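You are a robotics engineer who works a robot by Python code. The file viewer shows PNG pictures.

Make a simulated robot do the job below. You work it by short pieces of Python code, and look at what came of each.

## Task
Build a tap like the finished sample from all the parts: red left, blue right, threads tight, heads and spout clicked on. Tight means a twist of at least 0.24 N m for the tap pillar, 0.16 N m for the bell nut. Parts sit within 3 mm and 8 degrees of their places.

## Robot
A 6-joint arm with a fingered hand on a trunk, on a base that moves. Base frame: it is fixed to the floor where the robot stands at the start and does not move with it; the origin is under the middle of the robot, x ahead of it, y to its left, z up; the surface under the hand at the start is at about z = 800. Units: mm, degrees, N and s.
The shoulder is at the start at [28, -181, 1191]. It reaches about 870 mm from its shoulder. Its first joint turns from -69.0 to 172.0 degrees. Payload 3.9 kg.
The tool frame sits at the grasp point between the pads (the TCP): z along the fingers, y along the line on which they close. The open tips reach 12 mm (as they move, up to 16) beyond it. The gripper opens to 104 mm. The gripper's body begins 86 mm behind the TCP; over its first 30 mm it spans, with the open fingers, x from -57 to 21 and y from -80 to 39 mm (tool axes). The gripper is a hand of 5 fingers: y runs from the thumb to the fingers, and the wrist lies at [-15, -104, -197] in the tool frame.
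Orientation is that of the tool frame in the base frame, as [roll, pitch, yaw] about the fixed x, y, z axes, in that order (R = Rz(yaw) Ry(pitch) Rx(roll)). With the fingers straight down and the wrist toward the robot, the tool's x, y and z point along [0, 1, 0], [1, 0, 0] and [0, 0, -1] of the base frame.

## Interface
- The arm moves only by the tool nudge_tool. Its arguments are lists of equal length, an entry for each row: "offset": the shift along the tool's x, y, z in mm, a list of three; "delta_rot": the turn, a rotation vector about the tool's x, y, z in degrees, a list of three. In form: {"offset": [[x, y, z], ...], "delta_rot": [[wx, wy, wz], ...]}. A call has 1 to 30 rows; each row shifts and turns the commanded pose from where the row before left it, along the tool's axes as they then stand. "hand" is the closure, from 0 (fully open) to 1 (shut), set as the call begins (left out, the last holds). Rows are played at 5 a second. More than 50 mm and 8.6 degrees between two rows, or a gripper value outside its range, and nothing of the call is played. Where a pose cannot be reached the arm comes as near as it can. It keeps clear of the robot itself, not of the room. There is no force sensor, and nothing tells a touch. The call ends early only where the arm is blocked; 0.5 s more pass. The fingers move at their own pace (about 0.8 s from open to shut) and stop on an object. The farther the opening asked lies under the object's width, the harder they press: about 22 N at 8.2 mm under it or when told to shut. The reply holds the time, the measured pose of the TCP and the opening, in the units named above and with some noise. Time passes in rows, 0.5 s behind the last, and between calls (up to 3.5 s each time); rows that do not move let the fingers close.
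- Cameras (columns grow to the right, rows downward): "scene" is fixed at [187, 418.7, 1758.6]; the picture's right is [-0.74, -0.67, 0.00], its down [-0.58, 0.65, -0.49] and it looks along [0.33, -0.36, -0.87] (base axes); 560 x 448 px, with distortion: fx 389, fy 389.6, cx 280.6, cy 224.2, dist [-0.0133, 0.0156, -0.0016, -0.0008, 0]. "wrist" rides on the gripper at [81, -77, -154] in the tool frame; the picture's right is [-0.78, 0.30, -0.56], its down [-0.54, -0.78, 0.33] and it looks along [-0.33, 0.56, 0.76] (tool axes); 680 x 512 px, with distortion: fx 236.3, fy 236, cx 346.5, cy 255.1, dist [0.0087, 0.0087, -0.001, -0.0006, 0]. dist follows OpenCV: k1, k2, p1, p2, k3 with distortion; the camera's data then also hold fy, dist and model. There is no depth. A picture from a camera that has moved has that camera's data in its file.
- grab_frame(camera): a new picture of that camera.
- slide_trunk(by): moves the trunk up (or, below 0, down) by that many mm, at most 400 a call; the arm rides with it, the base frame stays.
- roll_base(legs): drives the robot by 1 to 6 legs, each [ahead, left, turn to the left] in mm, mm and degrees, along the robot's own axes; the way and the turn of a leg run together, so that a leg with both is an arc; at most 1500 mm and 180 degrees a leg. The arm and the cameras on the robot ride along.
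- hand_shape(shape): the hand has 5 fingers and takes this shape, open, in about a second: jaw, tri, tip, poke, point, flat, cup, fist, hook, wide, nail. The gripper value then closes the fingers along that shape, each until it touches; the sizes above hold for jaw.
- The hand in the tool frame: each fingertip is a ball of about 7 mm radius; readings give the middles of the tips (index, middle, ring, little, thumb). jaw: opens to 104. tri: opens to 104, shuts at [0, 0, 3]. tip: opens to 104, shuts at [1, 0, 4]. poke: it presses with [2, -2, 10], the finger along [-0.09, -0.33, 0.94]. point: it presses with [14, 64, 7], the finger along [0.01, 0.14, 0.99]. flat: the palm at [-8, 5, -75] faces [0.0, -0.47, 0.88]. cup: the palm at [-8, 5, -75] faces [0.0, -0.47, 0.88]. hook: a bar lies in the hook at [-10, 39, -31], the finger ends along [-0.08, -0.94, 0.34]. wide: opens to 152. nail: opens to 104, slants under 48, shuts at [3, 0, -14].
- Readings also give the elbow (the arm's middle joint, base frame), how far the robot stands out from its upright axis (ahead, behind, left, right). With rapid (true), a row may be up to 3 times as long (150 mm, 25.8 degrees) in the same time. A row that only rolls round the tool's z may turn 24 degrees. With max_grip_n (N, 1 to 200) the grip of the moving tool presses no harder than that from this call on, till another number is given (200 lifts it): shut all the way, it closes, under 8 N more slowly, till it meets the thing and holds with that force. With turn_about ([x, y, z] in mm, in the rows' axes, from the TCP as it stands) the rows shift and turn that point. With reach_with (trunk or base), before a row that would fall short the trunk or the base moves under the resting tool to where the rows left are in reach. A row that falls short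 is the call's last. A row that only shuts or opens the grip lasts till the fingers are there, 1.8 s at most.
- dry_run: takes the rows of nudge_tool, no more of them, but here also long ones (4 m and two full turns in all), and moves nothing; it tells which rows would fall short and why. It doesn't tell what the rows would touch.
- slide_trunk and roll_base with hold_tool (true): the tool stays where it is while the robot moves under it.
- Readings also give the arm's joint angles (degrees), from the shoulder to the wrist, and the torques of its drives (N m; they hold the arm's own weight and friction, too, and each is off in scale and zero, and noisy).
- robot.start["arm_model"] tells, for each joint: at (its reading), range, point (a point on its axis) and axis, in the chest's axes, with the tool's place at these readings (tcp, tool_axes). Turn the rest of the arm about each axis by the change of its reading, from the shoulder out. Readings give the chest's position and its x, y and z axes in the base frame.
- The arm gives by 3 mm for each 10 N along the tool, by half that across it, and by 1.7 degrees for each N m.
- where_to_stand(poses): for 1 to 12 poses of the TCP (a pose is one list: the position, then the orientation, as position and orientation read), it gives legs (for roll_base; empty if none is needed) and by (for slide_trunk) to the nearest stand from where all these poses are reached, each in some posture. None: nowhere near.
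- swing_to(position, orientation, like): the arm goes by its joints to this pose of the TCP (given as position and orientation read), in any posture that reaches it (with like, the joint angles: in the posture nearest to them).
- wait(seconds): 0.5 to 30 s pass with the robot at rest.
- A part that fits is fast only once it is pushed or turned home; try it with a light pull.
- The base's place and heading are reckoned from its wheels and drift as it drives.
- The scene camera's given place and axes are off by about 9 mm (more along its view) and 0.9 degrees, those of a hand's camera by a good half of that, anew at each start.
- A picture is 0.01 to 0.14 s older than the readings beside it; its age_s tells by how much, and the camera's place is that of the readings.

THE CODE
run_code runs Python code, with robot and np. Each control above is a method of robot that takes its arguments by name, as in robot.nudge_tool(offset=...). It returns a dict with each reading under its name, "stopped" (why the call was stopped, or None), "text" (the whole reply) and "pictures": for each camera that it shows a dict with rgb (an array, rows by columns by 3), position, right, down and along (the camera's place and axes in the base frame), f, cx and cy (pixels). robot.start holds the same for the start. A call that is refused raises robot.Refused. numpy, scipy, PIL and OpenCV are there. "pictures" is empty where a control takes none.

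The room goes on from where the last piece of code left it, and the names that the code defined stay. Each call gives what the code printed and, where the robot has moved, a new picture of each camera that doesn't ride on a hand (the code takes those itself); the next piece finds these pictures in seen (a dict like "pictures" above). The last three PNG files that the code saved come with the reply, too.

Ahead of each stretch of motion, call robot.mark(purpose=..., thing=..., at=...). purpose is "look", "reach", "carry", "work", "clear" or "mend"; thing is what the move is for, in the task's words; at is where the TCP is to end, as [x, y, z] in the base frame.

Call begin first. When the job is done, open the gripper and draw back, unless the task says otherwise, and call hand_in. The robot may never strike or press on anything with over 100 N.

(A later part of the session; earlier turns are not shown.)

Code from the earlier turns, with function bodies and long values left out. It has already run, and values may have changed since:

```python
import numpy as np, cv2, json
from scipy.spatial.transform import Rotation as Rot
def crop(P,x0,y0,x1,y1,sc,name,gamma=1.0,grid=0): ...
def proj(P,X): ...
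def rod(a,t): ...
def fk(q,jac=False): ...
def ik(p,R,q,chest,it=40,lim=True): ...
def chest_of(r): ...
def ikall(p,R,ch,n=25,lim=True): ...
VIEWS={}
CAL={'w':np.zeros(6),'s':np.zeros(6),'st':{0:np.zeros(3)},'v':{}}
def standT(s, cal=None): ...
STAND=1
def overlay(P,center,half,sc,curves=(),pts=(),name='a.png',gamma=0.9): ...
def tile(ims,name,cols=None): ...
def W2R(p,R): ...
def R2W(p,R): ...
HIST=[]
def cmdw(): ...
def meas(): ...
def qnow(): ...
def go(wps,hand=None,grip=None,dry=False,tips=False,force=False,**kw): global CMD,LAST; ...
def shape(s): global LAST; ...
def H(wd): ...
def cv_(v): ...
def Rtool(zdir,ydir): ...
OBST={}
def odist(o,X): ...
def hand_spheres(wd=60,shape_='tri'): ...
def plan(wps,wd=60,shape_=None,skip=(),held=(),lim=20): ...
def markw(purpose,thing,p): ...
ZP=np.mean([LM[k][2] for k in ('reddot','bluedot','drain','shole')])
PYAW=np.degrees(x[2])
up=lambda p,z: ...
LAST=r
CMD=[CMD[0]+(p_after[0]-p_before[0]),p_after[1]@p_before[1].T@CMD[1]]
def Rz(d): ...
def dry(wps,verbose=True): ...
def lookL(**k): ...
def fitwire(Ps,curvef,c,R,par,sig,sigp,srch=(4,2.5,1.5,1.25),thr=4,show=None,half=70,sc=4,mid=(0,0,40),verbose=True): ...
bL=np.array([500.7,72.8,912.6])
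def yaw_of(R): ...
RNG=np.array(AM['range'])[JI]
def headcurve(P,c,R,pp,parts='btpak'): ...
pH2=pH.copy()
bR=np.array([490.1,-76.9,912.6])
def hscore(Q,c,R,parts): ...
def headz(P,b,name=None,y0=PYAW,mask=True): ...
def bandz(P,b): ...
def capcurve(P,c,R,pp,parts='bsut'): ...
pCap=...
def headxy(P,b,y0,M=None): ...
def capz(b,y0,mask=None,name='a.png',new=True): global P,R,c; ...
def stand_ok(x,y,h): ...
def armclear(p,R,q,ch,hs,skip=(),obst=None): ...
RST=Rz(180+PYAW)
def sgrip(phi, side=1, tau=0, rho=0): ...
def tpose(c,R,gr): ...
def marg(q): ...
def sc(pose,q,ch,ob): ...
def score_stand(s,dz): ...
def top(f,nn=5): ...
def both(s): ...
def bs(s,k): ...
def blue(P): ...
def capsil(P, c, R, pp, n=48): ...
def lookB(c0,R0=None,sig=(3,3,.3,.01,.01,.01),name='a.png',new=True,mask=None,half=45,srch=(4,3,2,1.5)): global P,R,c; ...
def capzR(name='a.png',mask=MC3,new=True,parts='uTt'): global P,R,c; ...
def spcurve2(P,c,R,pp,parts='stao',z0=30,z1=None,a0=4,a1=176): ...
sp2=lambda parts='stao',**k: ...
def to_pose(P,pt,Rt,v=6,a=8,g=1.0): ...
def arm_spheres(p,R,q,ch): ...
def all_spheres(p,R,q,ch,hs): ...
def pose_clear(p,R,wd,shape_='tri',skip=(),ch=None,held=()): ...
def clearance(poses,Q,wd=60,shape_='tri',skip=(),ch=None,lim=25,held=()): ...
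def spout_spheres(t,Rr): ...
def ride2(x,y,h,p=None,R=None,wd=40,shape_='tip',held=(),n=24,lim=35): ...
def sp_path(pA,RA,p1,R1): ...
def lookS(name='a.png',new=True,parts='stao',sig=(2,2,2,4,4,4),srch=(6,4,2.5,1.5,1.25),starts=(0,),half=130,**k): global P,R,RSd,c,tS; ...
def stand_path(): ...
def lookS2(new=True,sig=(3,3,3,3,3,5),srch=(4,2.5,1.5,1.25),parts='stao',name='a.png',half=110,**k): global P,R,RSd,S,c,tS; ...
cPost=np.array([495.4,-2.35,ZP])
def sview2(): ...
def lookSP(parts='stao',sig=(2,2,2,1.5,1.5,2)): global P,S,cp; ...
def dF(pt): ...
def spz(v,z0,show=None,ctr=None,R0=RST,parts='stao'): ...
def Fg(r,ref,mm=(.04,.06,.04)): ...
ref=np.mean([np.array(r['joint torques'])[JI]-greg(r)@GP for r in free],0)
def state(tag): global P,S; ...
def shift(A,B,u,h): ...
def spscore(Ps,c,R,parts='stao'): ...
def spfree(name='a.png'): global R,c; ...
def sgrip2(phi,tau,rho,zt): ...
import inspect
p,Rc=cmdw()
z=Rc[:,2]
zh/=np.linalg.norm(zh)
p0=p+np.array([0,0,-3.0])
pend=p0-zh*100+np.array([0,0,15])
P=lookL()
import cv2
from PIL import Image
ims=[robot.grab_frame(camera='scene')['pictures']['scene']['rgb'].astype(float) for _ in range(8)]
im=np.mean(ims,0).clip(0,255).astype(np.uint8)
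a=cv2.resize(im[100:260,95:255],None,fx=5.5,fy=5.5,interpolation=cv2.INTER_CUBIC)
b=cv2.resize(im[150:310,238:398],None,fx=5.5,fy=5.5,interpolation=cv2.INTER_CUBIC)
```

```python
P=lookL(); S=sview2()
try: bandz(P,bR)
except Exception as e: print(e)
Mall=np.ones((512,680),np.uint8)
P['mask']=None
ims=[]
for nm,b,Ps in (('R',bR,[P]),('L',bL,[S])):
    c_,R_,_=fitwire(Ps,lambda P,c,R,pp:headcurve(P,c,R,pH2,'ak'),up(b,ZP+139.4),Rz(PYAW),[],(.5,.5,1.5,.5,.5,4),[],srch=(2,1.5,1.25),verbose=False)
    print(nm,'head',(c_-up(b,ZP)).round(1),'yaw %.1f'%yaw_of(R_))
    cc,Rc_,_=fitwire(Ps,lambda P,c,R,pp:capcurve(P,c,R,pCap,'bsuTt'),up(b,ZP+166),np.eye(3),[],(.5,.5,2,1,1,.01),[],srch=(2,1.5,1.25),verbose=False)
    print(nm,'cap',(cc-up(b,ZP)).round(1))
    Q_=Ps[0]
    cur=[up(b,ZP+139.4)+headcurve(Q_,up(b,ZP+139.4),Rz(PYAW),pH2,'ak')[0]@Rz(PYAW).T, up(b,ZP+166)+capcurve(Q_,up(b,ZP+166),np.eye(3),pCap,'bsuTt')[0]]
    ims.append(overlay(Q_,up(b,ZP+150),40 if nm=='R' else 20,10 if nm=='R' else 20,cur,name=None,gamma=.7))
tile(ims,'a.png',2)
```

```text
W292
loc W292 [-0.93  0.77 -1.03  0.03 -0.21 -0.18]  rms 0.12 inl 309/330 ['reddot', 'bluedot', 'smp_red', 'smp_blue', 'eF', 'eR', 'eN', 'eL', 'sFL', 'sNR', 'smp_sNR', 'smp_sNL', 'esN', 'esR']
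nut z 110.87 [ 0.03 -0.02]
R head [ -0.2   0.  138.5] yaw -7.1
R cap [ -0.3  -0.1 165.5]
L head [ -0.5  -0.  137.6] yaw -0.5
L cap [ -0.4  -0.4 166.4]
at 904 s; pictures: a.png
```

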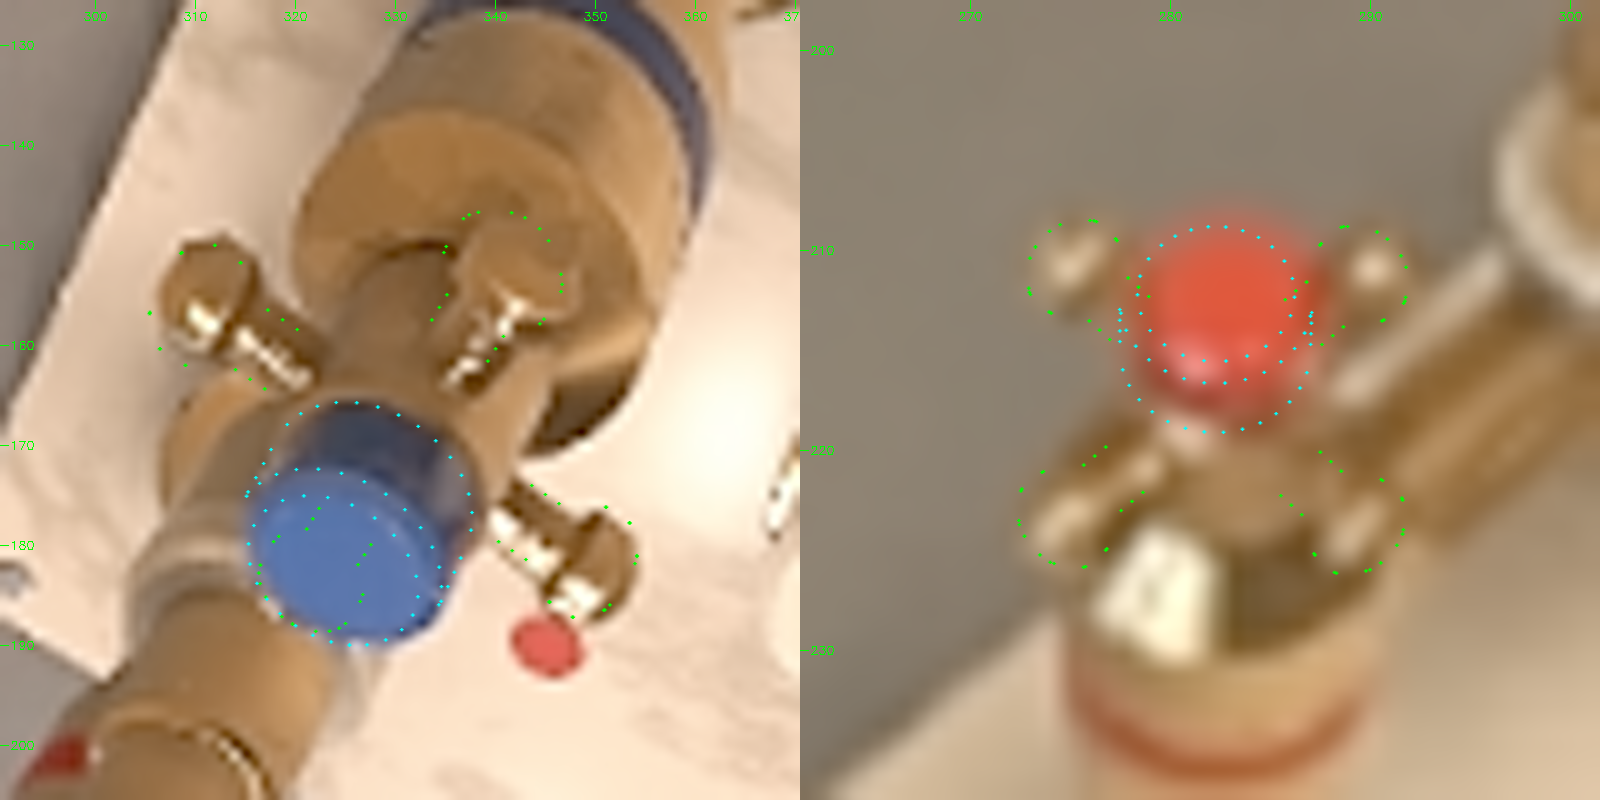

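```python
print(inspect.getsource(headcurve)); print(pH2); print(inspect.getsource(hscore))
res=[]
for y0 in (-14,-11,-8,-5,-2):
    c_,R_,_=fitwire([P],lambda P,c,R,pp:headcurve(P,c,R,pH2,'ak'),up(bR,ZP+139.4),Rz(y0),[],(.5,.5,.5,.3,.3,6),[],srch=(2,1.5,1.25,1.25),verbose=False)
    res.append((hscore(P,c_,R_,'ak'),c_,R_)); print(y0,res[-1][0],(c_-up(bR,ZP)).round(1),'%.1f'%yaw_of(R_))
s,c_,R_=max(res,key=lambda o:o[0])
ims=[overlay(P,up(bR,ZP+155),30,14,[c_+headcurve(P,c_,R_,pH2,'ak')[0]@R_.T],name=None,gamma=.7),overlay(P,up(bR,ZP+155),30,14,[],name=None,gamma=.7)]
tile(ims,'a.png',2)
```

```text
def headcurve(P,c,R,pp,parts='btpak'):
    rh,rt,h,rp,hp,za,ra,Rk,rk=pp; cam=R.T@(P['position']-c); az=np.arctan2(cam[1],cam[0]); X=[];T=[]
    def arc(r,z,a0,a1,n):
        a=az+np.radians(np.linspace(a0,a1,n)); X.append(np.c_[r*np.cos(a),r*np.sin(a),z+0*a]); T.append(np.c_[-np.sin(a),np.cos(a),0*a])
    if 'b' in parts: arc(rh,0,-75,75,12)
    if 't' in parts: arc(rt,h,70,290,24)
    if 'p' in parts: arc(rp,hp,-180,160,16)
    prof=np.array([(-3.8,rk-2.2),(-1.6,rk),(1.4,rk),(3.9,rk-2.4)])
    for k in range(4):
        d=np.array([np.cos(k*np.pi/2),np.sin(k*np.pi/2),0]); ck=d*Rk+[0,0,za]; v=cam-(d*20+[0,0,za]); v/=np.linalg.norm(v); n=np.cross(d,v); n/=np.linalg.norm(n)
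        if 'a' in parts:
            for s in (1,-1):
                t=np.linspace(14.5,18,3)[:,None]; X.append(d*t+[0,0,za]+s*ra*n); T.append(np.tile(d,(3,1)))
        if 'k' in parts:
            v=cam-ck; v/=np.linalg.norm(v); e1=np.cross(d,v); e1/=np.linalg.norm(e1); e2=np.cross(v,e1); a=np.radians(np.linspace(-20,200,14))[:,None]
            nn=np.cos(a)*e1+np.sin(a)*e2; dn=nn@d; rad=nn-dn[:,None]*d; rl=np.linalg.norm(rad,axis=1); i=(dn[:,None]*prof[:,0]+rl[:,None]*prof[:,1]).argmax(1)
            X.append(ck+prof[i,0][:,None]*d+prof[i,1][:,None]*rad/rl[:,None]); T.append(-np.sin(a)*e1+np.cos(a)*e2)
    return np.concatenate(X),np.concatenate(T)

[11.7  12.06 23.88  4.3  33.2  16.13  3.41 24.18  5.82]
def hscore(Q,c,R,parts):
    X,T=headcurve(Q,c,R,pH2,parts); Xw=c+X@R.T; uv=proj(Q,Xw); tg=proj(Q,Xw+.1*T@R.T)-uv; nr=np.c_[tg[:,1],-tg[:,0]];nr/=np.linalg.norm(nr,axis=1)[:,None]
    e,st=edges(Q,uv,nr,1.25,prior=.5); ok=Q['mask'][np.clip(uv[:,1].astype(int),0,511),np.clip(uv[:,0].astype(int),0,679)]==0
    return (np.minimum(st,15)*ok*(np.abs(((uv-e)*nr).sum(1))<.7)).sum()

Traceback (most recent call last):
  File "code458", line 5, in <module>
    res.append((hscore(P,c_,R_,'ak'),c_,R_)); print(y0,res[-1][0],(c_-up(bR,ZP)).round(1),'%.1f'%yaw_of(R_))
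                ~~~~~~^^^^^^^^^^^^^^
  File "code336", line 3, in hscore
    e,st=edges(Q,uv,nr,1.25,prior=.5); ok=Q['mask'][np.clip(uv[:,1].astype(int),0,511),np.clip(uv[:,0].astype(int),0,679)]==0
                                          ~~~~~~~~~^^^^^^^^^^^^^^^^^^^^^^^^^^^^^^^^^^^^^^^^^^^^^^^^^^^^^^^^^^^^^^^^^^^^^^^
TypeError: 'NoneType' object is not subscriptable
at 904 s; pictures: none, as the robot has not moved
```

```python
M=np.zeros((512,680),np.uint8); cv2.circle(M,(326,178),14,1,-1); M[186:,:336]=1
P['mask']=M
res=[]
for y0 in (-14,-11,-8,-5,-2):
    c_,R_,_=fitwire([P],lambda P,c,R,pp:headcurve(P,c,R,pH2,'ak'),up(bR,ZP+139.4),Rz(y0),[],(.5,.5,.5,.3,.3,6),[],srch=(2,1.5,1.25,1.25),verbose=False)
    res.append((hscore(P,c_,R_,'ak'),c_,R_)); print(y0,res[-1][0],(c_-up(bR,ZP)).round(1),'%.1f'%yaw_of(R_))
s,c_,R_=max(res,key=lambda o:o[0])
ims=[overlay(P,up(bR,ZP+155),30,14,[c_+headcurve(P,c_,R_,pH2,'ak')[0]@R_.T],name=None,gamma=.7),overlay(P,up(bR,ZP+155),30,14,[],name=None,gamma=.7)]
tile(ims,'a.png',2)
```

```text
-14 345.0 [ -0.3   0.2 139.6] -9.6
-11 434.868 [ -0.4  -0.4 139.1] -7.0
-8 518.5327 [ -0.2  -0.3 139.1] -7.2
-5 491.4423 [ -0.2  -0.3 139.1] -7.2
-2 563.2886 [ -0.1  -0.3 139. ] -7.2
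at 904 s; pictures: a.png
```

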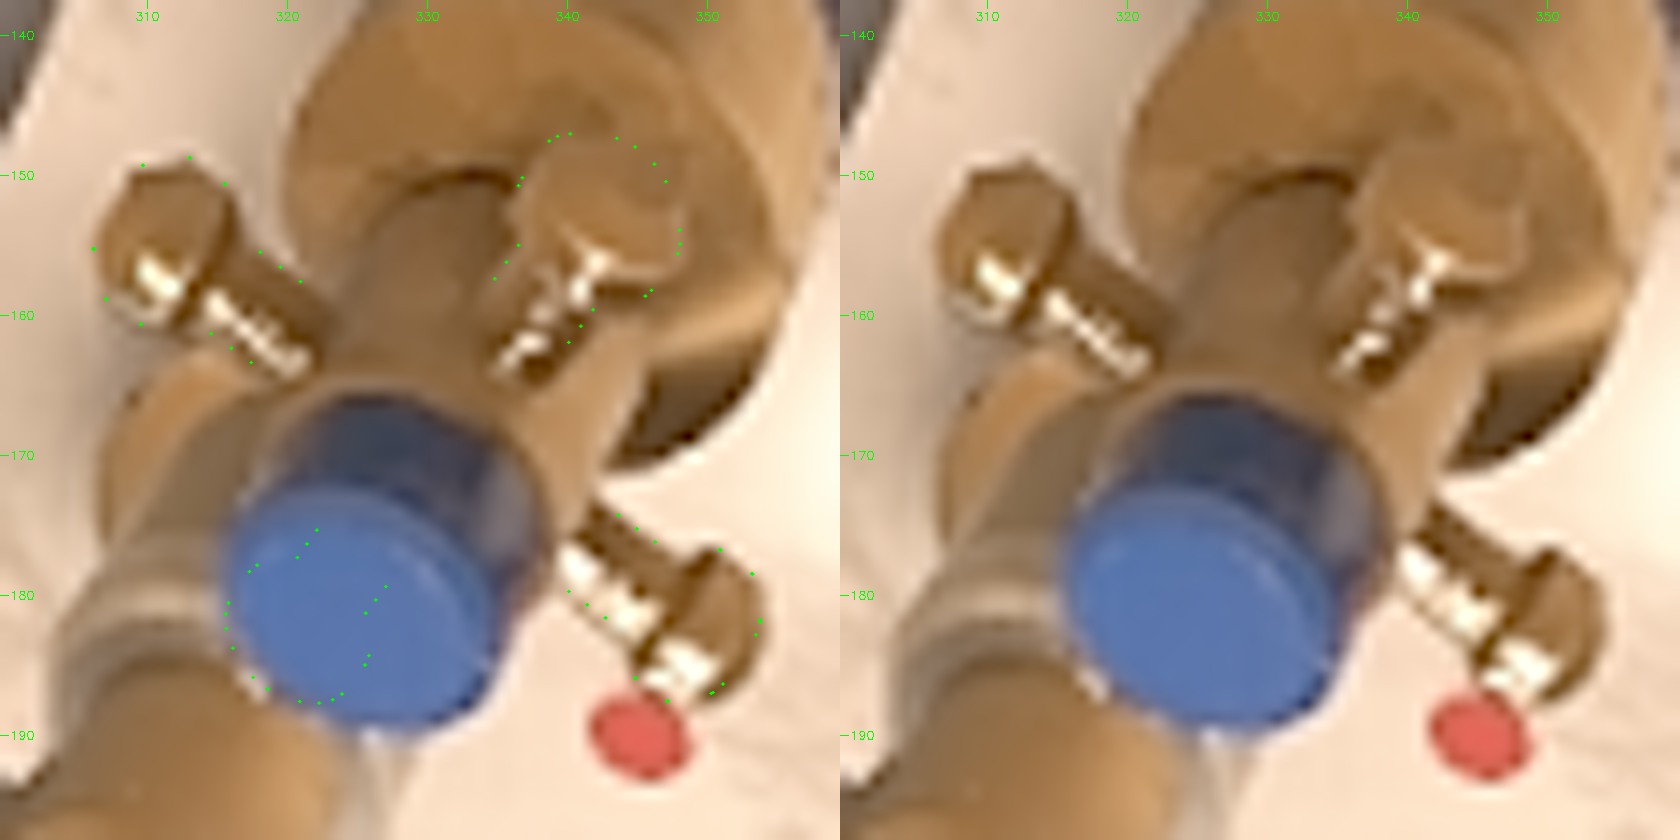

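```python
ims=[]
for k in [v for v in VIEWS if v[0]=='W' and v[1:].isdigit() and int(v[1:])>=215]:
    V=VIEWS[k]
    try:
        tcp=V['tcp']
    except Exception: continue
    try:
        Vc=cam(k) if 'cam' in globals() and callable(cam) else None
    except Exception as e:
        Vc=None
    print(k,list(V.keys())[-4:], V['read']['time_s'] if 'read' in V else None, np.round(V['read']['position']) if 'read' in V else None) if int(k[1:])%6==0 else None
```

```text
W216 ['tcp', 'R', 'stand', 'read'] 749.8 [ 500.  -66. 1018.]
W222 ['tcp', 'R', 'stand', 'read'] 757.4 [501. -68. 985.]
W228 ['tcp', 'R', 'stand', 'read'] 780.0 [ 525.   90. 1049.]
W234 ['tcp', 'R', 'stand', 'read'] 789.7 [ 513.   98. 1034.]
W240 ['tcp', 'R', 'stand', 'read'] 801.4 [ 511.   95. 1006.]
W246 ['tcp', 'R', 'stand', 'read'] 816.0 [ 872. -200.  858.]
W252 ['tcp', 'R', 'stand', 'read'] 829.9 [ 508.  -66. 1007.]
W258 ['tcp', 'R', 'stand', 'read'] 845.5 [ 702. -125.  838.]
W264 ['tcp', 'R', 'stand', 'read'] 857.0 [ 463.   25. 1115.]
W270 ['tcp', 'R', 'stand', 'read'] 868.0 [ 465.   25. 1094.]
W276 ['tcp', 'R', 'stand', 'read'] 876.2 [ 466.   24. 1098.]
W282 ['tcp', 'R', 'stand', 'read'] 884.9 [ 459.   37. 1104.]
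W288 ['tcp', 'R', 'stand', 'read'] 897.4 [ 468.   35. 1102.]
at 904 s; pictures: none, as the robot has not moved
```

```python
ims=[]
for i in (222,224,226,227,244,246,248,250,251,252,253,254,255,256,257,258,259,260,261,262,263,264,270,276,280,281,282,288,290):
    k='W%d'%i
    if k not in VIEWS: continue
    V=cv_(k); cH=up(bR,ZP+139.4); X=up(bR,ZP+155); d=X-V['position']; dist=np.linalg.norm(d)
    if d@V['along']<0.45*dist: continue
    u=proj(V,X)
    if not(15<u[0]<665 and 15<u[1]<497): continue
    half=int(np.clip(236*42/dist*1.1,14,70))
    im=overlay(V,X,half,max(2,int(round(300/(2*half)))),[cH+headcurve(V,cH,Rz(PYAW),pH2,'ak')[0]@Rz(PYAW).T],name=None,gamma=.7)
    im=cv2.resize(im,(300,300)); cv2.putText(im,'%s %.0f %s'%(k,VIEWS[k]['read']['time_s'],'L' if k in CAL['v'] else ''),(5,290),0,.6,(255,255,0),2); ims.append(im)
print(len(ims)); tile(ims,'a.png',6)
```

```text
18
at 904 s; pictures: a.png
```

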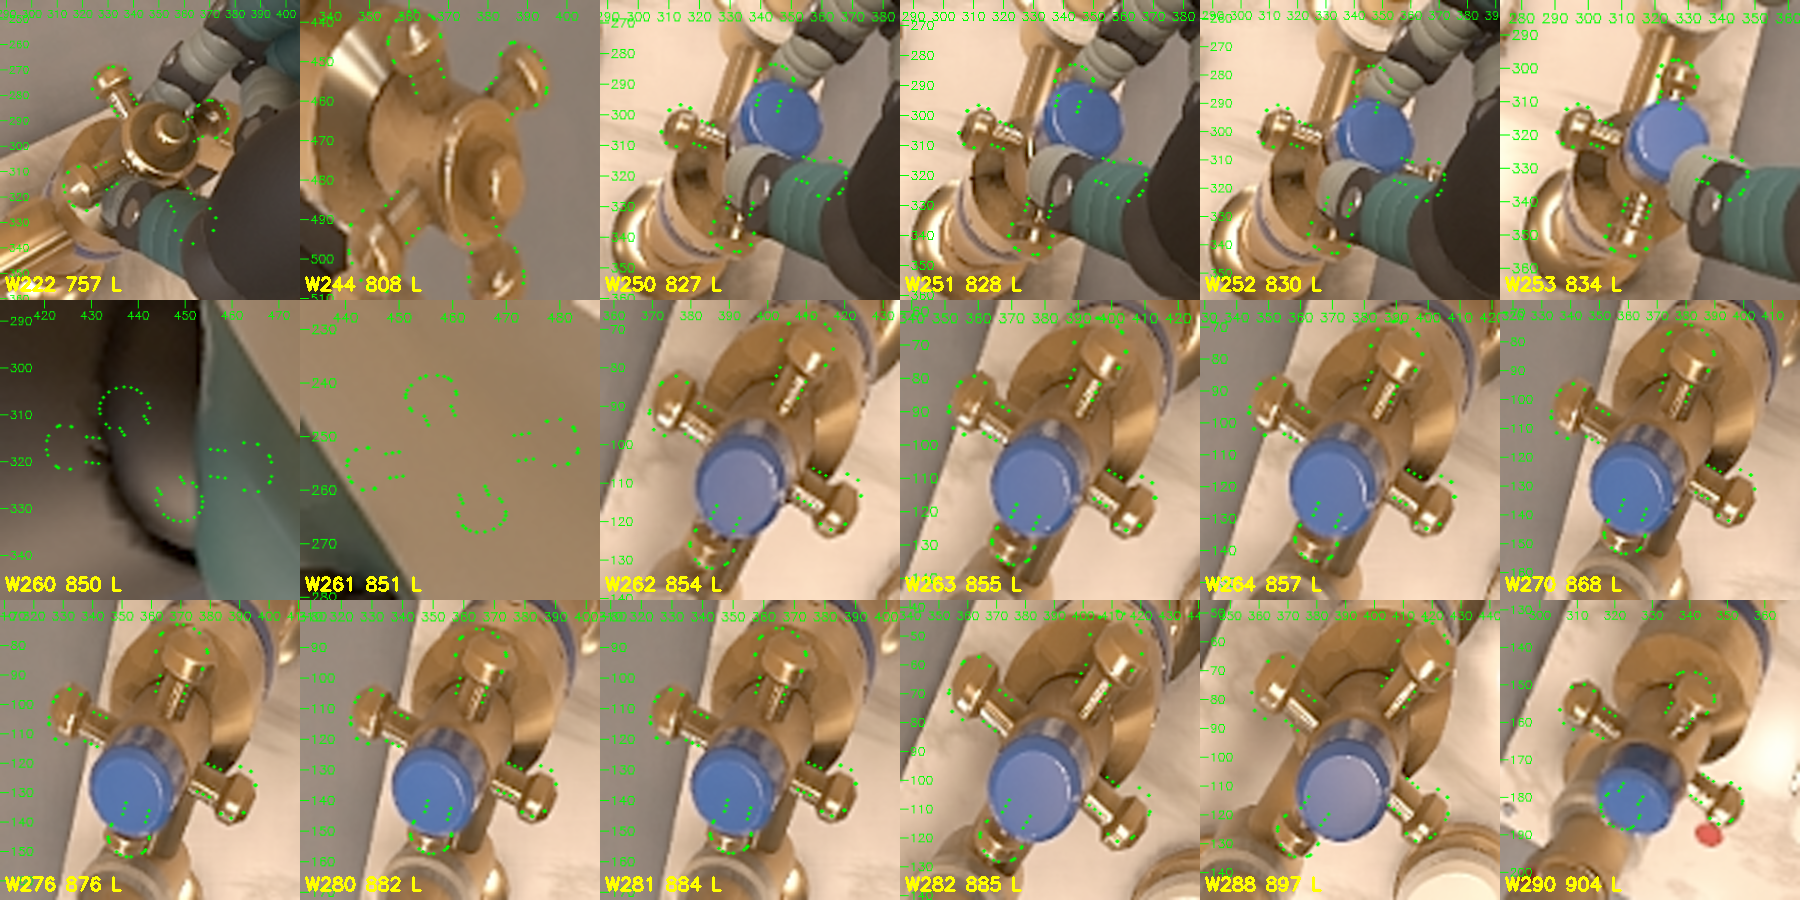

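```python
for cm,ms,r in HIST:
    if 738<r['time_s']<800 or 833<r['time_s']<855:
        print('%.1f'%r['time_s'],'cmd',cm[0].round(1),'dev',(ms[0]-cm[0]).round(1),'ori',r['orientation'],'w',r['width'],r['shape'],'tau',r['joint torques'],r['robot x, y, heading'])
```

```text
741.8 cmd [ 563.4 -298.1  851.9] dev [ 0.2 -0.1  4.2] ori [179.5, -16.8, 90.5] w 37.3 tip tau [5.82, 16.46, 0.29, 2.76, -0.42, 0.72, -0.02] [102.7, 185.2, 9.3]
743.0 cmd [ 566.2 -298.2  817.3] dev [3.3 0.5 4. ] ori [179.6, -17.0, 87.3] w 37.3 tip tau [6.75, 15.5, 0.3, 3.36, -0.57, 0.77, 0.0] [102.7, 185.2, 9.3]
744.3 cmd [ 564.5 -298.5  817.6] dev [2.1 1.4 3.1] ori [179.6, -17.0, 87.3] w 19.7 tip tau [7.24, 15.66, 0.38, 3.3, -0.5, 0.73, -0.06] [102.7, 185.2, 9.3]
746.4 cmd [ 566.5 -290.5  862.6] dev [2.1 2.2 4.2] ori [179.6, -17.0, 87.3] w 17.0 tip tau [6.78, 15.81, 0.28, 2.36, -0.71, 0.74, 0.01] [102.7, 185.2, 9.3]
749.8 cmd [ 487.6  -82.3 1014.9] dev [2.2 4.4 3.1] ori [-179.8, -15.9, 35.6] w 15.7 tip tau [6.09, 2.87, 0.28, 5.35, -0.96, 0.66, -0.01] [102.7, 185.2, 9.3]
750.6 cmd [ 488.   -84.9 1010. ] dev [2.3 3.7 2.5] ori [178.5, -15.3, 40.6] w 15.5 tip tau [5.11, 2.52, 0.32, 5.81, -1.17, 0.85, -0.02] [102.7, 185.2, 9.3]
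752.1 cmd [ 489.   -83.3 1000. ] dev [1.5 3.8 3.1] ori [178.4, -15.2, 36.7] w 15.5 tip tau [5.17, 1.68, 0.29, 5.63, -1.23, 0.84, -0.03] [102.7, 185.2, 9.3]
753.7 cmd [489.  -83.5 983. ] dev [1.3 3.8 6.9] ori [178.0, -15.6, 36.7] w 16.0 tip tau [2.66, 2.44, 0.36, 3.82, -0.71, -0.07, -0.11] [102.7, 185.2, 9.3]
755.0 cmd [489.  -83.5 971. ] dev [ 0.7  2.8 13.4] ori [177.8, -16.0, 36.7] w 16.5 tip tau [-1.1, 0.39, 0.27, 0.15, 0.26, -1.04, -0.37] [102.7, 185.2, 9.3]
756.4 cmd [489.  -83.5 988.5] dev [1.5 3.4 0.6] ori [178.4, -15.2, 36.5] w 16.0 tip tau [7.26, 3.91, 0.26, 8.2, -2.09, 1.2, 0.04] [102.7, 185.2, 9.3]
757.4 cmd [489.  -83.5 976.5] dev [1.4 2.6 8.1] ori [177.9, -15.7, 36.5] w 16.1 tip tau [2.07, 1.4, 0.28, 3.09, -0.21, -0.08, -0.23] [102.7, 185.2, 9.3]
757.9 cmd [489.  -83.5 982.5] dev [0.5 2.5 2.4] ori [178.2, -15.4, 36.4] w 16.0 tip tau [4.81, 1.81, 0.24, 5.47, -1.02, 0.38, -0.19] [102.7, 185.2, 9.3]
760.7 cmd [ 489.   -83.5 1026.5] dev [1.6 2.4 4. ] ori [178.2, -15.3, 36.6] w 45.4 tip tau [6.14, 2.12, 0.23, 5.33, -1.0, 0.61, -0.07] [102.7, 185.2, 9.3]
762.8 cmd [ 640. -200. 1020.] dev [1.2 3.2 7.5] ori [179.7, -4.0, 72.6] w 45.2 tip tau [9.75, 11.37, 0.21, 4.84, -1.19, 0.72, -0.08] [102.7, 185.2, 9.3]
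767.4 cmd [ 808. -314.  945.] dev [1.3 2.6 8.8] ori [179.6, 0.1, 103.3] w 36.6 tip tau [10.7, 16.17, 0.34, 4.86, -0.71, 0.82, 0.0] [111.1, 39.6, 26.9]
770.4 cmd [ 811.3 -315.2  813.3] dev [0.1 1.4 7.9] ori [179.6, 0.0, 103.3] w 36.6 tip tau [11.8, 14.7, 0.29, 4.75, -0.8, 0.82, -0.05] [111.1, 39.6, 26.9]
773.1 cmd [ 811.3 -315.2  813.3] dev [-0.4  1.4  7.9] ori [179.6, 0.0, 103.3] w 16.9 tip tau [11.32, 16.02, 0.35, 5.39, -0.77, 0.75, 0.02] [111.1, 39.6, 26.9]
776.9 cmd [ 690.3  -23.9 1043. ] dev [0.1 2.6 5.4] ori [-179.8, 0.3, 154.0] w 16.9 tip tau [14.57, 7.56, 0.23, 4.17, -0.48, 0.73, -0.06] [111.1, 39.6, 26.9]
781.1 cmd [ 500.2   69.7 1011.3] dev [1.3 0.2 6.2] ori [-179.8, 0.2, 127.4] w 17.0 tip tau [13.38, 8.0, 0.27, 4.27, -0.34, 0.84, -0.03] [14.5, 392.5, 1.6]
782.6 cmd [498.7  70.6 993.3] dev [0.7 2.  6.7] ori [-179.8, 0.1, 127.4] w 17.1 tip tau [12.65, 7.9, 0.33, 4.66, -0.49, 0.85, -0.04] [14.5, 392.5, 1.6]
784.0 cmd [500.   70.4 981.3] dev [-0.1  1.   8.2] ori [-179.8, 0.3, 127.4] w 17.5 tip tau [10.75, 7.72, 0.32, 3.69, -0.19, 0.78, -0.09] [14.5, 392.5, 1.6]
785.0 cmd [500.   70.4 970.3] dev [-0.5  1.9 16.4] ori [179.7, 0.7, 127.3] w 18.6 tip tau [4.67, 5.07, 0.25, 0.24, -0.14, -0.52, -0.21] [14.6, 392.5, 1.6]
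786.3 cmd [500.   70.4 985.3] dev [0.9 0.7 4. ] ori [-179.7, 0.3, 127.8] w 18.3 tip tau [14.84, 9.24, 0.37, 5.58, -1.08, 0.87, -0.03] [14.6, 392.6, 1.6]
786.7 cmd [500.   70.4 981.8] dev [1.1 0.7 7.1] ori [-179.9, 0.5, 127.8] w 18.3 tip tau [12.33, 8.67, 0.27, 4.06, -1.07, 0.85, -0.17] [14.5, 392.6, 1.6]
788.5 cmd [500.   70.4 981.8] dev [1.8 0.7 5.9] ori [-179.6, 0.4, 127.9] w 46.8 tip tau [12.32, 8.04, 0.24, 4.67, -0.41, 0.73, -0.03] [14.5, 392.5, 1.6]
789.7 cmd [ 500.    70.4 1029.8] dev [1.1 3.3 4.2] ori [-179.6, 0.4, 127.9] w 46.8 tip tau [12.69, 8.07, 0.33, 3.78, -0.34, 0.79, -0.08] [14.5, 392.5, 1.6]
792.6 cmd [479. 289. 850.] dev [0.3 0.3 5.4] ori [-179.5, 0.4, 165.8] w 35.8 tip tau [13.03, -1.77, 0.37, 6.14, 0.02, 0.39, -0.01] [14.5, 392.5, 1.6]
794.0 cmd [479.5 289.6 808.4] dev [ 2.1 -1.   4.5] ori [-179.4, 0.2, 165.8] w 35.8 tip tau [12.62, -2.12, 0.31, 6.52, -0.03, 0.38, -0.05] [14.5, 392.5, 1.6]
795.2 cmd [479.  290.6 807.3] dev [ 0.7 -1.   5.5] ori [-179.7, 0.2, 165.7] w 17.4 tip tau [11.7, -0.35, 0.24, 5.52, -0.38, 0.24, -0.1] [14.5, 392.6, 1.6]
798.9 cmd [ 498.   70. 1024.] dev [-1.   1.4  6.7] ori [-179.8, 0.4, 130.9] w 17.6 tip tau [12.67, 7.83, 0.26, 4.32, -0.5, 0.66, -0.06] [14.5, 392.5, 1.6]
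799.9 cmd [ 499.2   70.6 1011.1] dev [-0.2  1.1  3.7] ori [-179.8, 0.4, 130.9] w 18.6 tip tau [12.32, 8.83, 0.25, 4.09, -0.36, 0.82, -0.08] [14.5, 392.5, 1.6]
834.5 cmd [ 500.5  -69.7 1050.4] dev [-0.9 -1.7  0.9] ori [-179.2, -17.4, 173.1] w 38.1 tip tau [8.23, 10.24, 0.39, 3.27, -0.41, 0.66, -0.02] [96.2, -83.6, 36.6]
839.4 cmd [ 683.  -134.   854.3] dev [ 0.4 -4.9  3.3] ori [178.0, -5.0, 86.0] w 41.4 tri tau [9.55, 7.27, 0.26, 6.24, -1.12, 0.62, -0.06] [96.2, -83.6, 36.6]
840.8 cmd [ 684.4 -130.6  811.2] dev [ 1.3 -5.1  5.7] ori [177.9, -6.6, 85.5] w 41.4 tri tau [6.76, 0.84, 0.32, 4.82, -1.51, 0.69, 0.02] [96.2, -83.7, 36.6]
842.1 cmd [ 683.5 -134.2  811.2] dev [ 1.1 -3.8  3.8] ori [-178.3, -7.8, 91.0] w 41.4 tri tau [9.59, 6.87, 0.25, 5.99, -1.04, 0.74, -0.01] [96.2, -83.6, 36.6]
844.2 cmd [ 683.5 -134.2  811.2] dev [ 1.3 -3.7  3.6] ori [-178.3, -7.9, 91.5] w 19.0 tri tau [9.82, 7.57, 0.29, 6.72, -1.28, 0.81, -0.04] [96.2, -83.6, 36.6]
845.5 cmd [ 685.5 -136.2  833.2] dev [ 0.4 -3.8  4.8] ori [-178.1, -7.9, 91.4] w 18.7 tri tau [10.64, 8.3, 0.32, 7.04, -1.3, 0.98, -0.04] [96.2, -83.6, 36.6]
849.6 cmd [ 648.1  -76.4 1053.8] dev [-0.9 -0.4  2.8] ori [-86.5, -3.6, 17.5] w 18.8 tri tau [11.28, 13.39, 0.27, 3.93, 0.73, 0.51, -0.14] [96.2, -83.6, 36.6]
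851.0 cmd [ 644.2  -56.5 1161. ] dev [-1.6 -0.2  2.1] ori [-91.4, -3.1, 16.1] w 18.7 tri tau [10.62, 14.1, 0.29, 2.96, 0.18, 1.02, -0.05] [96.2, -83.6, 36.6]
at 904 s; pictures: none, as the robot has not moved
```

```python
ims=[]
for i in (219,220,221,222,223,244,253,262,263,264,270,276,280,282,288,290):
    k='W%d'%i
    V=cv_(k); cH=up(bR,ZP+139.4); X=up(bR,ZP+155); d=X-V['position']; dist=np.linalg.norm(d)
    if d@V['along']<0.45*dist: continue
    M=V['mask'].copy() if V.get('mask') is not None else np.zeros((512,680),np.uint8)
    if i>=250:
        u=proj(V,up(bR,ZP+170)); cv2.circle(M,tuple(np.round(u).astype(int).tolist()),int(236*13/dist*1.15),1,-1)
    V['mask']=M
    try:
        out=[]
        for y0 in (-7,-3.5):
            c_,R_,_=fitwire([V],lambda P,c,R,pp:headcurve(P,c,R,pH2,'ak'),cH,Rz(y0),[],(.3,.3,2,1,1,4),[],srch=(2,1.5,1.25,1.25),verbose=False); out.append((hscore(V,c_,R_,'ak'),c_,R_))
        s,c_,R_=max(out,key=lambda o:o[0])
        print(k,VIEWS[k]['read']['time_s'],'%.0f'%s,(c_-up(bR,ZP)).round(1),'tilt',np.degrees(R_[:2,2]).round(1),'yaw %.1f'%yaw_of(R_))
    except Exception as e: print(k,e)
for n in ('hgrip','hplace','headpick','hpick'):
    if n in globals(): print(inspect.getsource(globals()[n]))
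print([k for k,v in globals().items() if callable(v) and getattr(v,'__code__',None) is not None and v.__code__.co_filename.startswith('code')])
```

```text
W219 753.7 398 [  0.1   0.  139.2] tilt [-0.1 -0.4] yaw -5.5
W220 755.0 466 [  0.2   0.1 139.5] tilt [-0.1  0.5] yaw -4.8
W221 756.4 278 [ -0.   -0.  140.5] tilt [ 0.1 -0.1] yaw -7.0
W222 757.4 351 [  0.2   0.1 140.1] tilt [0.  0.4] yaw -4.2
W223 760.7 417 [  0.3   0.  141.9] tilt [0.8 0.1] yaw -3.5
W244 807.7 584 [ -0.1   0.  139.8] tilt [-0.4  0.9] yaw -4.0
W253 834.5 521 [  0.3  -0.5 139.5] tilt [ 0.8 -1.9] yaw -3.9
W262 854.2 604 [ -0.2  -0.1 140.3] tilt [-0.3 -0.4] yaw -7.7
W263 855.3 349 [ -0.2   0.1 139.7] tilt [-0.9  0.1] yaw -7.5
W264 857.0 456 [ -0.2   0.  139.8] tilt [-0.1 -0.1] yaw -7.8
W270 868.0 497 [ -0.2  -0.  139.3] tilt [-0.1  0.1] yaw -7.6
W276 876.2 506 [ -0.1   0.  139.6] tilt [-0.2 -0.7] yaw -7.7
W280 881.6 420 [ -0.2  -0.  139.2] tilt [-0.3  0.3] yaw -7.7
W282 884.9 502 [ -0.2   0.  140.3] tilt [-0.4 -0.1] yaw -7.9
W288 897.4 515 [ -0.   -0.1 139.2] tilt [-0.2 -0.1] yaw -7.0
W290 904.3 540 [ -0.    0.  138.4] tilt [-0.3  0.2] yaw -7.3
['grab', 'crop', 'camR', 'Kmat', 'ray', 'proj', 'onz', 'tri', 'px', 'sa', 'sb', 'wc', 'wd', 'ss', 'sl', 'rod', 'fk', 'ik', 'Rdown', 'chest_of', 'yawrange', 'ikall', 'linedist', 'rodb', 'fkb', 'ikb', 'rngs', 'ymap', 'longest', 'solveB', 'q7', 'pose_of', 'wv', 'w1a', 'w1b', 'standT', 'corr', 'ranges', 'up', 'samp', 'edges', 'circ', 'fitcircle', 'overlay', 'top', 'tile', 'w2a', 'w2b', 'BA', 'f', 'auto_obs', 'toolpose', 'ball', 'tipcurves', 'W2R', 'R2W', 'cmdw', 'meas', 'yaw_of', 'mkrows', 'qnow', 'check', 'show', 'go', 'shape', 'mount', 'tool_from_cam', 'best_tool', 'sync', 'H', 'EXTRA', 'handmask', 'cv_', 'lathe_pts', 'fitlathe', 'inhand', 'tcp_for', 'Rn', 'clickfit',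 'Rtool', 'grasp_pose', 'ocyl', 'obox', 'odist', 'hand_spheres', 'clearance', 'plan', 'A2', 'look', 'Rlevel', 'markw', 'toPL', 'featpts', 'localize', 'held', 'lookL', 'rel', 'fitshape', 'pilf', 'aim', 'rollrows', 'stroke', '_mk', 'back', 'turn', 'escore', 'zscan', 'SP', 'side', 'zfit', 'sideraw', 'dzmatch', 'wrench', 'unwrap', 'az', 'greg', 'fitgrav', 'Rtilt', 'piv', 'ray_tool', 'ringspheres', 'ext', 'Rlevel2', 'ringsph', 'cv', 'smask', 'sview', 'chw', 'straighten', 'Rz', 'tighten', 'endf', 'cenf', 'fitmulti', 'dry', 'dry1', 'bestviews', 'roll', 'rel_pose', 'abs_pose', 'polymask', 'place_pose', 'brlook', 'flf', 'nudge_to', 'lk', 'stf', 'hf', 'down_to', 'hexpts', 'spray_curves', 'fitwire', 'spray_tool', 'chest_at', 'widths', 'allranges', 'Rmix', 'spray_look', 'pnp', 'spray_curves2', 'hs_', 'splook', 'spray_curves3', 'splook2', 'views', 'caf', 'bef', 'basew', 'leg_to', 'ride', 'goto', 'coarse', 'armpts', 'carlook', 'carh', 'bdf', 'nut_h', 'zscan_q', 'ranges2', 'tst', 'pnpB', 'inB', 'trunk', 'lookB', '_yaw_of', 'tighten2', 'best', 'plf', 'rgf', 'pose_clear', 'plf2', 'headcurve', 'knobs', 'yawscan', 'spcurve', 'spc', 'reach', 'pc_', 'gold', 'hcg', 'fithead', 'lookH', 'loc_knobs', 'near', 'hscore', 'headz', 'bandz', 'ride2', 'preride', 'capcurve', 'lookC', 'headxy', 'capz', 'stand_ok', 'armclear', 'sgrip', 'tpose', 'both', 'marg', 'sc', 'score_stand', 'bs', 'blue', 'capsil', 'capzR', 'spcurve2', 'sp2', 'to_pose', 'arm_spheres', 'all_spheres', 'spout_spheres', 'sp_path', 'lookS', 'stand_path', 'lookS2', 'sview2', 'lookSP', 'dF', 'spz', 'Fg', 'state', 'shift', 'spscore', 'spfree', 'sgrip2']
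at 904 s; pictures: none, as the robot has not moved
```

```python
_odist0=odist if '_odist0' not in globals() else _odist0
def odist(o,X):
    if o[0]=='s': return (np.linalg.norm(X[:,None]-o[1][None],axis=2)-o[2][None]).min(1)
    return _odist0(o,X)
sp=np.array([s[:4] for s in spout_spheres(up(cPost,ZP+123.2),RST)],float); OBST['spoutM']=('s',sp[:,:3],sp[:,3]); print(sp[[0,6,11,-1]].round())
ch=chest_of(LAST); Rs,ts=standT(STAND); hs=hand_spheres(45,'tip')
cH=up(bR,ZP+139.4+16.1)
def hgrasp(yw,lean):
    # closing axis (thumb->fingers) at yaw yw, tool leaned about that axis
    y=np.array([np.cos(np.radians(yw)),np.sin(np.radians(yw)),0]); R=Rtool([0,0,-1],y)@rod(np.array([0,1.,0]),np.radians(lean))
    return cH-R@np.array([1,-1,3.5]),R
for yw in (37.4,127.4,-52.6,-142.6):
    for lean in (-25,-15,0,15,25):
        p,R=hgrasp(yw,lean); pr,Rr=W2R(p,R)
        for q in ikall(pr,Rr,ch,n=14):
            X,rr,nm=all_spheres(pr,Rr,q,ch,hs); X=X@Rs.T+ts; out={}
            for k,o in OBST.items():
                if k in ('headR','postR','stemR','bellR','cartR','brB'): continue
                d=odist(o,X)-rr; j=d.argmin()
                if d[j]<45: out[k]=(round(d[j]),nm[j])
            print(yw,lean,q.round(),'marg %.0f'%np.minimum(q-RNG[:,0],RNG[:,1]-q).min(),out)
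print(qnow())
```

```text
[[ 495.   -2.  962.   14.]
 [ 495.   -2. 1049.   11.]
 [ 456.    0. 1105.   11.]
 [ 401.    4. 1038.   13.]]
37.4 -25 [ 11.  31. 107.  33. -71. -37.] marg 37 {'brC': (42, 'fing'), 'brT': (40, 'tip'), 'ringC': (44, 'tip'), 'spoutM': (6, 'body')}
37.4 -25 [  12.   47.   90. -127.   59.  133.] marg 37 {'brC': (42, 'fing'), 'brT': (40, 'tip'), 'ringC': (44, 'tip'), 'spoutM': (6, 'body')}
37.4 -25 [-60. 137.  88. -75. -13. 168.] marg 4 {'brC': (42, 'fing'), 'brT': (40, 'tip'), 'ringC': (44, 'tip'), 'spoutM': (6, 'body')}
37.4 -15 [ 15.  34. 102.  44. -76. -35.] marg 39 {'brC': (44, 'tip'), 'brT': (41, 'tip'), 'ringC': (44, 'tip'), 'spoutM': (15, 'body')}
37.4 -15 [ -60.  144.   82. -119.  -16. -135.] marg 3 {'brC': (44, 'tip'), 'brT': (41, 'tip'), 'ringC': (44, 'tip'), 'spoutM': (15, 'body')}
37.4 -15 [  17.   46.   82. -119.   65.  129.] marg 43 {'brC': (44, 'tip'), 'brT': (41, 'tip'), 'ringC': (44, 'tip'), 'spoutM': (15, 'body')}
37.4 0 [ 23.  37.  91.  58. -83. -34.] marg 32 {'brC': (43, 'tip'), 'brT': (41, 'tip'), 'ringC': (44, 'tip'), 'spoutM': (34, 'body')}
37.4 0 [ -65.  146.   71. -139.  -33. -104.] marg 1 {'brC': (43, 'tip'), 'brT': (41, 'tip'), 'ringC': (44, 'tip'), 'spoutM': (34, 'body')}
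37.4 0 [-63. 134.  90.  54.  22.  48.] marg 3 {'brC': (43, 'tip'), 'brT': (41, 'tip'), 'ringC': (44, 'tip'), 'spoutM': (34, 'body')}
37.4 0 [  25.   43.   68. -112.   76.  126.] marg 39 {'brC': (43, 'tip'), 'brT': (41, 'tip'), 'ringC': (44, 'tip'), 'spoutM': (34, 'body')}
37.4 15 [ 32.  36.  75.  67. -91. -35.] marg 24 {'brC': (44, 'tip'), 'brT': (42, 'tip'), 'ringC': (44, 'tip'), 'spoutM': (38, 'tip')}
37.4 25 [ 40.  35.  60.  70. -96. -38.] marg 19 {'brC': (44, 'tip'), 'brT': (42, 'tip'), 'ringC': (44, 'tip'), 'spoutM': (39, 'tip')}
37.4 25 [  45.   38.   32. -111.   92.  117.] marg 23 {'brC': (44, 'tip'), 'brT': (42, 'tip'), 'ringC': (44, 'tip'), 'spoutM': (39, 'tip')}
127.4 -25 [  52.   36.   26. -124.  111.   17.] marg 4 {'brC': (43, 'tip'), 'brT': (40, 'tip'), 'ringC': (43, 'tip'), 'spoutM': (20, 'curl')}
127.4 -15 [  60.   33.   18. -138.  112.   19.] marg 3 {'brC': (43, 'tip'), 'brT': (41, 'tip'), 'ringC': (44, 'tip'), 'spoutM': (12, 'curl')}
-52.6 -25 [ 33.   3.  73. -40. -95.  35.] marg 20 {'brC': (42, 'thumb'), 'brT': (40, 'tip'), 'ringC': (44, 'tip'), 'spoutM': (-15, 'wrist')}
-52.6 -25 [  32.   17.   87.  152.  105. -155.] marg 10 {'brC': (42, 'thumb'), 'brT': (40, 'tip'), 'ringC': (44, 'tip'), 'spoutM': (-15, 'wrist')}
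-52.6 -15 [ 29.   6.  82. -32. -94.  38.] marg 21 {'brC': (43, 'tip'), 'brT': (40, 'tip'), 'ringC': (43, 'tip'), 'spoutM': (-16, 'wrist')}
-52.6 0 [ 22.  11.  94. -17. -91.  46.] marg 24 {'brC': (43, 'tip'), 'brT': (40, 'tip'), 'ringC': (43, 'tip'), 'spoutM': (-5, 'wrist')}
-52.6 15 [  14.   42.   99. -160.   80. -118.] marg 4 {'brC': (42, 'tip'), 'brT': (40, 'tip'), 'ringC': (43, 'tip'), 'spoutM': (16, 'wrist')}
-52.6 15 [-60. 137. 107.  20. -37. 171.] marg 1 {'brC': (42, 'tip'), 'brT': (40, 'tip'), 'ringC': (43, 'tip'), 'spoutM': (16, 'wrist')}
-52.6 15 [ 14.  19. 103.  -3. -84.  58.] marg 31 {'brC': (42, 'tip'), 'brT': (40, 'tip'), 'ringC': (43, 'tip'), 'spoutM': (16, 'wrist')}
-52.6 25 [  8.  25. 107.   5. -74.  67.] marg 37 {'brC': (42, 'tip'), 'brT': (39, 'tip'), 'ringC': (43, 'tip'), 'spoutM': (21, 'cam')}
-142.6 25 [  38.    1.   62.  -43. -113.  138.] marg 2 {'brC': (43, 'thumb'), 'brT': (40, 'tip'), 'ringC': (44, 'tip'), 'spoutM': (-15, 'body')}
[  27.4   56.4   77.4  106.2 -105.   107. ]
at 904 s; pictures: none, as the robot has not moved
```

```python
pg,Rg=hgrasp(37.4,7)
pc,Rc=cmdw(); pm,Rm=meas(); print(pg, (pm-pc).round(1))
print(np.degrees(Rot.from_matrix(Rg@Rc.T).as_rotvec()).round(), np.degrees(Rot.from_matrix(Rc.T@Rg).as_rotvec()).round())
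from scipy.spatial.transform import Slerp
sl_=Slerp([0,1],Rot.from_matrix([Rc,Rg]))
ph=pg+np.array([0,0,45.])-np.array([0,0,4])
def path(mid):
    return [(mid,sl_(0.55).as_matrix(),25,8),(ph+[0,-2,25],sl_(.95).as_matrix(),25,8),(ph,Rg,14,8)]
for mid in ([455,-105,1105],[460,-115,1100],[450,-110,1115]):
    wps=path(np.array(mid,float)); Q=plan(wps,60,'tip',lim=45); dry(wps)
print(Q.round())
```

```text
[491.76 -77.42 989.64] [-3.  -0.1  4.1]
[-48. -97.  99.] [ -35.  -97. -104.]
model q min [  29.   39.   67.   65. -115.  -30.] max [ 44.  53.  88. 101. -90.  97.] bad [(5, np.float64(1.1)), (6, np.float64(1.5))]
clear postR/tip 21@20, headR/tip 26@20, postR/thumb 36@20, spoutM/tip 38@20, spoutM/fing 38@20, postR/fing 38@20, stemR/tip 39@20, headR/thumb 44@20, headR/fing 45@20, postR/curl 45@20
21 rows
21 every row is in reach
model q min [  29.   39.   63.   65. -115.  -30.] max [ 47.  53.  88. 100. -90.  97.] bad [(4, np.float64(1.4)), (5, np.float64(3.6)), (6, np.float64(3.6)), (7, np.float64(1.8))]
clear postR/tip 21@20, headR/tip 26@20, postR/thumb 36@20, spoutM/tip 38@20, spoutM/fing 38@20, postR/fing 38@20, stemR/tip 39@20, headR/thumb 44@20, headR/fing 45@20, postR/curl 45@20
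21 rows
21 every row is in reach
model q min [  29.   39.   67.   65. -115.  -30.] max [ 44.  53.  88. 101. -90.  97.] bad [(5, np.float64(2.9)), (6, np.float64(3.8)), (7, np.float64(3.0))]
clear postR/tip 21@20, headR/tip 26@20, postR/thumb 36@20, spoutM/tip 38@20, spoutM/fing 38@20, postR/fing 38@20, stemR/tip 39@20, headR/thumb 44@20, headR/fing 45@20, postR/curl 45@20
21 rows
21 every row is in reach
[[  31.   53.   73.  101. -108.   97.]
 [  34.   52.   71.   97. -111.   90.]
 [  36.   50.   70.   93. -113.   82.]
 [  39.   49.   68.   89. -114.   75.]
 [  40.   47.   68.   86. -115.   67.]
 [  42.   46.   67.   82. -115.   60.]
 [  43.   46.   67.   80. -115.   53.]
 [  44.   45.   68.   77. -115.   46.]
 [  44.   45.   68.   75. -115.   39.]
 [  44.   44.   70.   74. -114.   32.]
 [  44.   44.   71.   73. -114.   26.]
 [  43.   43.   73.   71. -112.   20.]
 [  42.   42.   75.   70. -110.   14.]
 [  41.   42.   77.   68. -108.    8.]
 [  40.   41.   79.   67. -105.    2.]
 [  38.   40.   81.   66. -103.   -4.]
 [  37.   40.   82.   66. -101.  -10.]
 [  35.   39.   84.   65.  -98.  -16.]
 [  33.   39.   86.   65.  -95.  -23.]
 [  31.   39.   87.   65.  -93.  -26.]
 [  29.   39.   88.   65.  -90.  -30.]]
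at 904 s; pictures: scene
```

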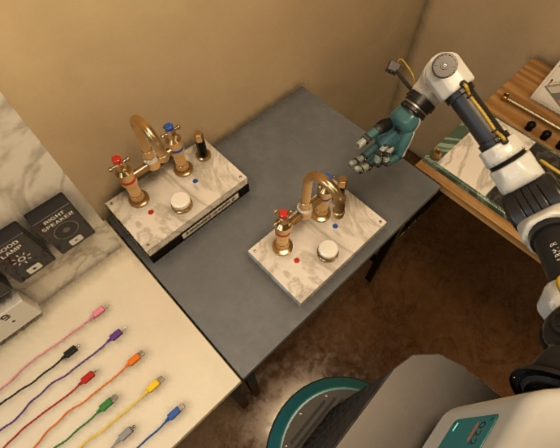

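```python
qa,_=ik(*CMD,qnow(),ch); qb,e=ik(*W2R(ph+[0,-2,15],Rg),Q[-1],ch); print(qa.round(),qb.round(),e)
def fkw(q):
    p,R=fk(q); return R2W(ch[0]+ch[1]@p,ch[1]@R)
wps=[]
for s in (.2,.4,.6,.8):
    p,R=fkw(qa+(qb-qa)*s); print(s,p.round())
    lin=pc+(ph+[0,-2,15]-pc)*s+np.array([0,-18,14])*np.sin(np.pi*s)
    wps.append((lin,R,25,8.3))
wps+=[(ph+[0,-2,15],Rg,25,8.3),(ph,Rg,10,8)]
Q=plan(wps,60,'tip',lim=50); dry(wps); print(Q.round()[::2])
```

```text
[  28.   55.   75.  105. -105.  105.] [ 30.  40.  88.  66. -92. -29.] 0.0006995773836318895
0.2 [ 440.  -75. 1102.]
0.4 [ 443.  -66. 1085.]
0.6 [ 452.  -64. 1067.]
0.8 [ 468.  -70. 1052.]
model q min [  29.   39.   67.   65. -108.  -30.] max [ 40.  54.  88. 102. -90.  97.] bad []
clear postR/tip 21@21, headR/tip 26@21, postR/thumb 36@21, spoutM/tip 38@21, spoutM/fing 38@21, postR/fing 38@21, stemR/tip 39@21, headR/thumb 44@21, headR/fing 45@21, postR/curl 45@21
22 rows
22 every row is in reach
[[  30.   54.   73.  102. -106.   97.]
 [  33.   51.   71.   96. -107.   82.]
 [  36.   49.   69.   90. -108.   67.]
 [  39.   48.   67.   86. -107.   52.]
 [  40.   46.   67.   82. -106.   38.]
 [  40.   45.   69.   78. -104.   24.]
 [  39.   44.   72.   76. -102.   12.]
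 [  38.   42.   76.   73.  -99.   -0.]
 [  35.   41.   81.   70.  -96.  -12.]
 [  32.   40.   86.   67.  -93.  -23.]
 [  30.   39.   88.   65.  -91.  -30.]]
at 904 s; pictures: scene
```

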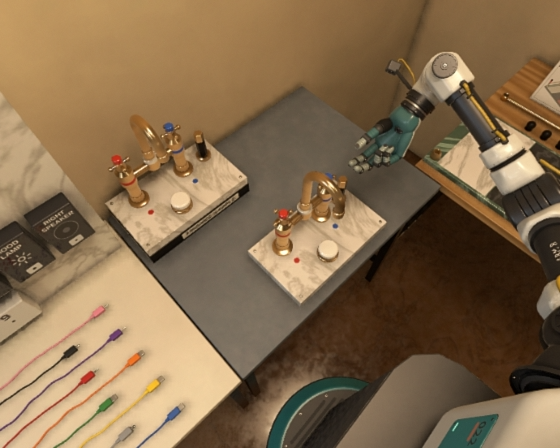

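```python
markw('mend','right head',pg)
shape('tip')
go(wps,hand=H(42),grip=20,tips=True)
P=lookL(); print(P['tw'][0].round(1),(P['tw'][0]-pg).round(1),np.degrees(Rot.from_matrix(P['tw'][1]@Rg.T).as_rotvec()).round(1))
c_=up(bR,ZP+139.4)
tile([overlay(P,up(bR,ZP+155),60,7,[c_+headcurve(P,c_,Rz(-7.6),pH2,'ak')[0]@Rz(-7.6).T],name=None,gamma=.7),crop(P,120,60,560,480,2,None,.8)],'a.png',2)
```

```text
tip 97.3 [[0.1, 57.3, 3.6], [-9.3, -3.5, -45.1], [-24.7, -6.5, -56.6], [-36.1, -7.5, -62.1], [0.0, -59.4, 2.4]] None
t 910.5 pos [ 489.39  -78.3  1035.2 ] yaw 127.1 dev [-2.36 -0.88  4.56] rdev [-0.78  0.53 -0.15] w 42.7 stop None
   q [29.4, 39.0, 0.0, 89.1, 64.5, -91.6, -28.7] tau [13.66, 10.37, 0.34, 5.07, -0.15, 0.58, -0.04]
   tips [[-0.6, 27.7, 3.0], [-8.0, -3.3, -46.5], [-25.5, -7.0, -54.6], [-35.9, -7.9, -60.6], [0.0, -28.9, 3.0]]
W293
loc W293 [ 1.05  0.04 -1.55  0.1  -0.05 -0.15]  rms 0.15 inl 274/285 ['reddot', 'bluedot', 'smp_red', 'smp_blue', 'eF', 'eR', 'eN', 'eL', 'sNR', 'sNL', 'smp_sNL', 'esN']
[ 489.6  -79.3 1035.6] [-2.1 -1.8 45.9] [-0.7  0.6 -0. ]
at 910 s; pictures: scene, a.png
```

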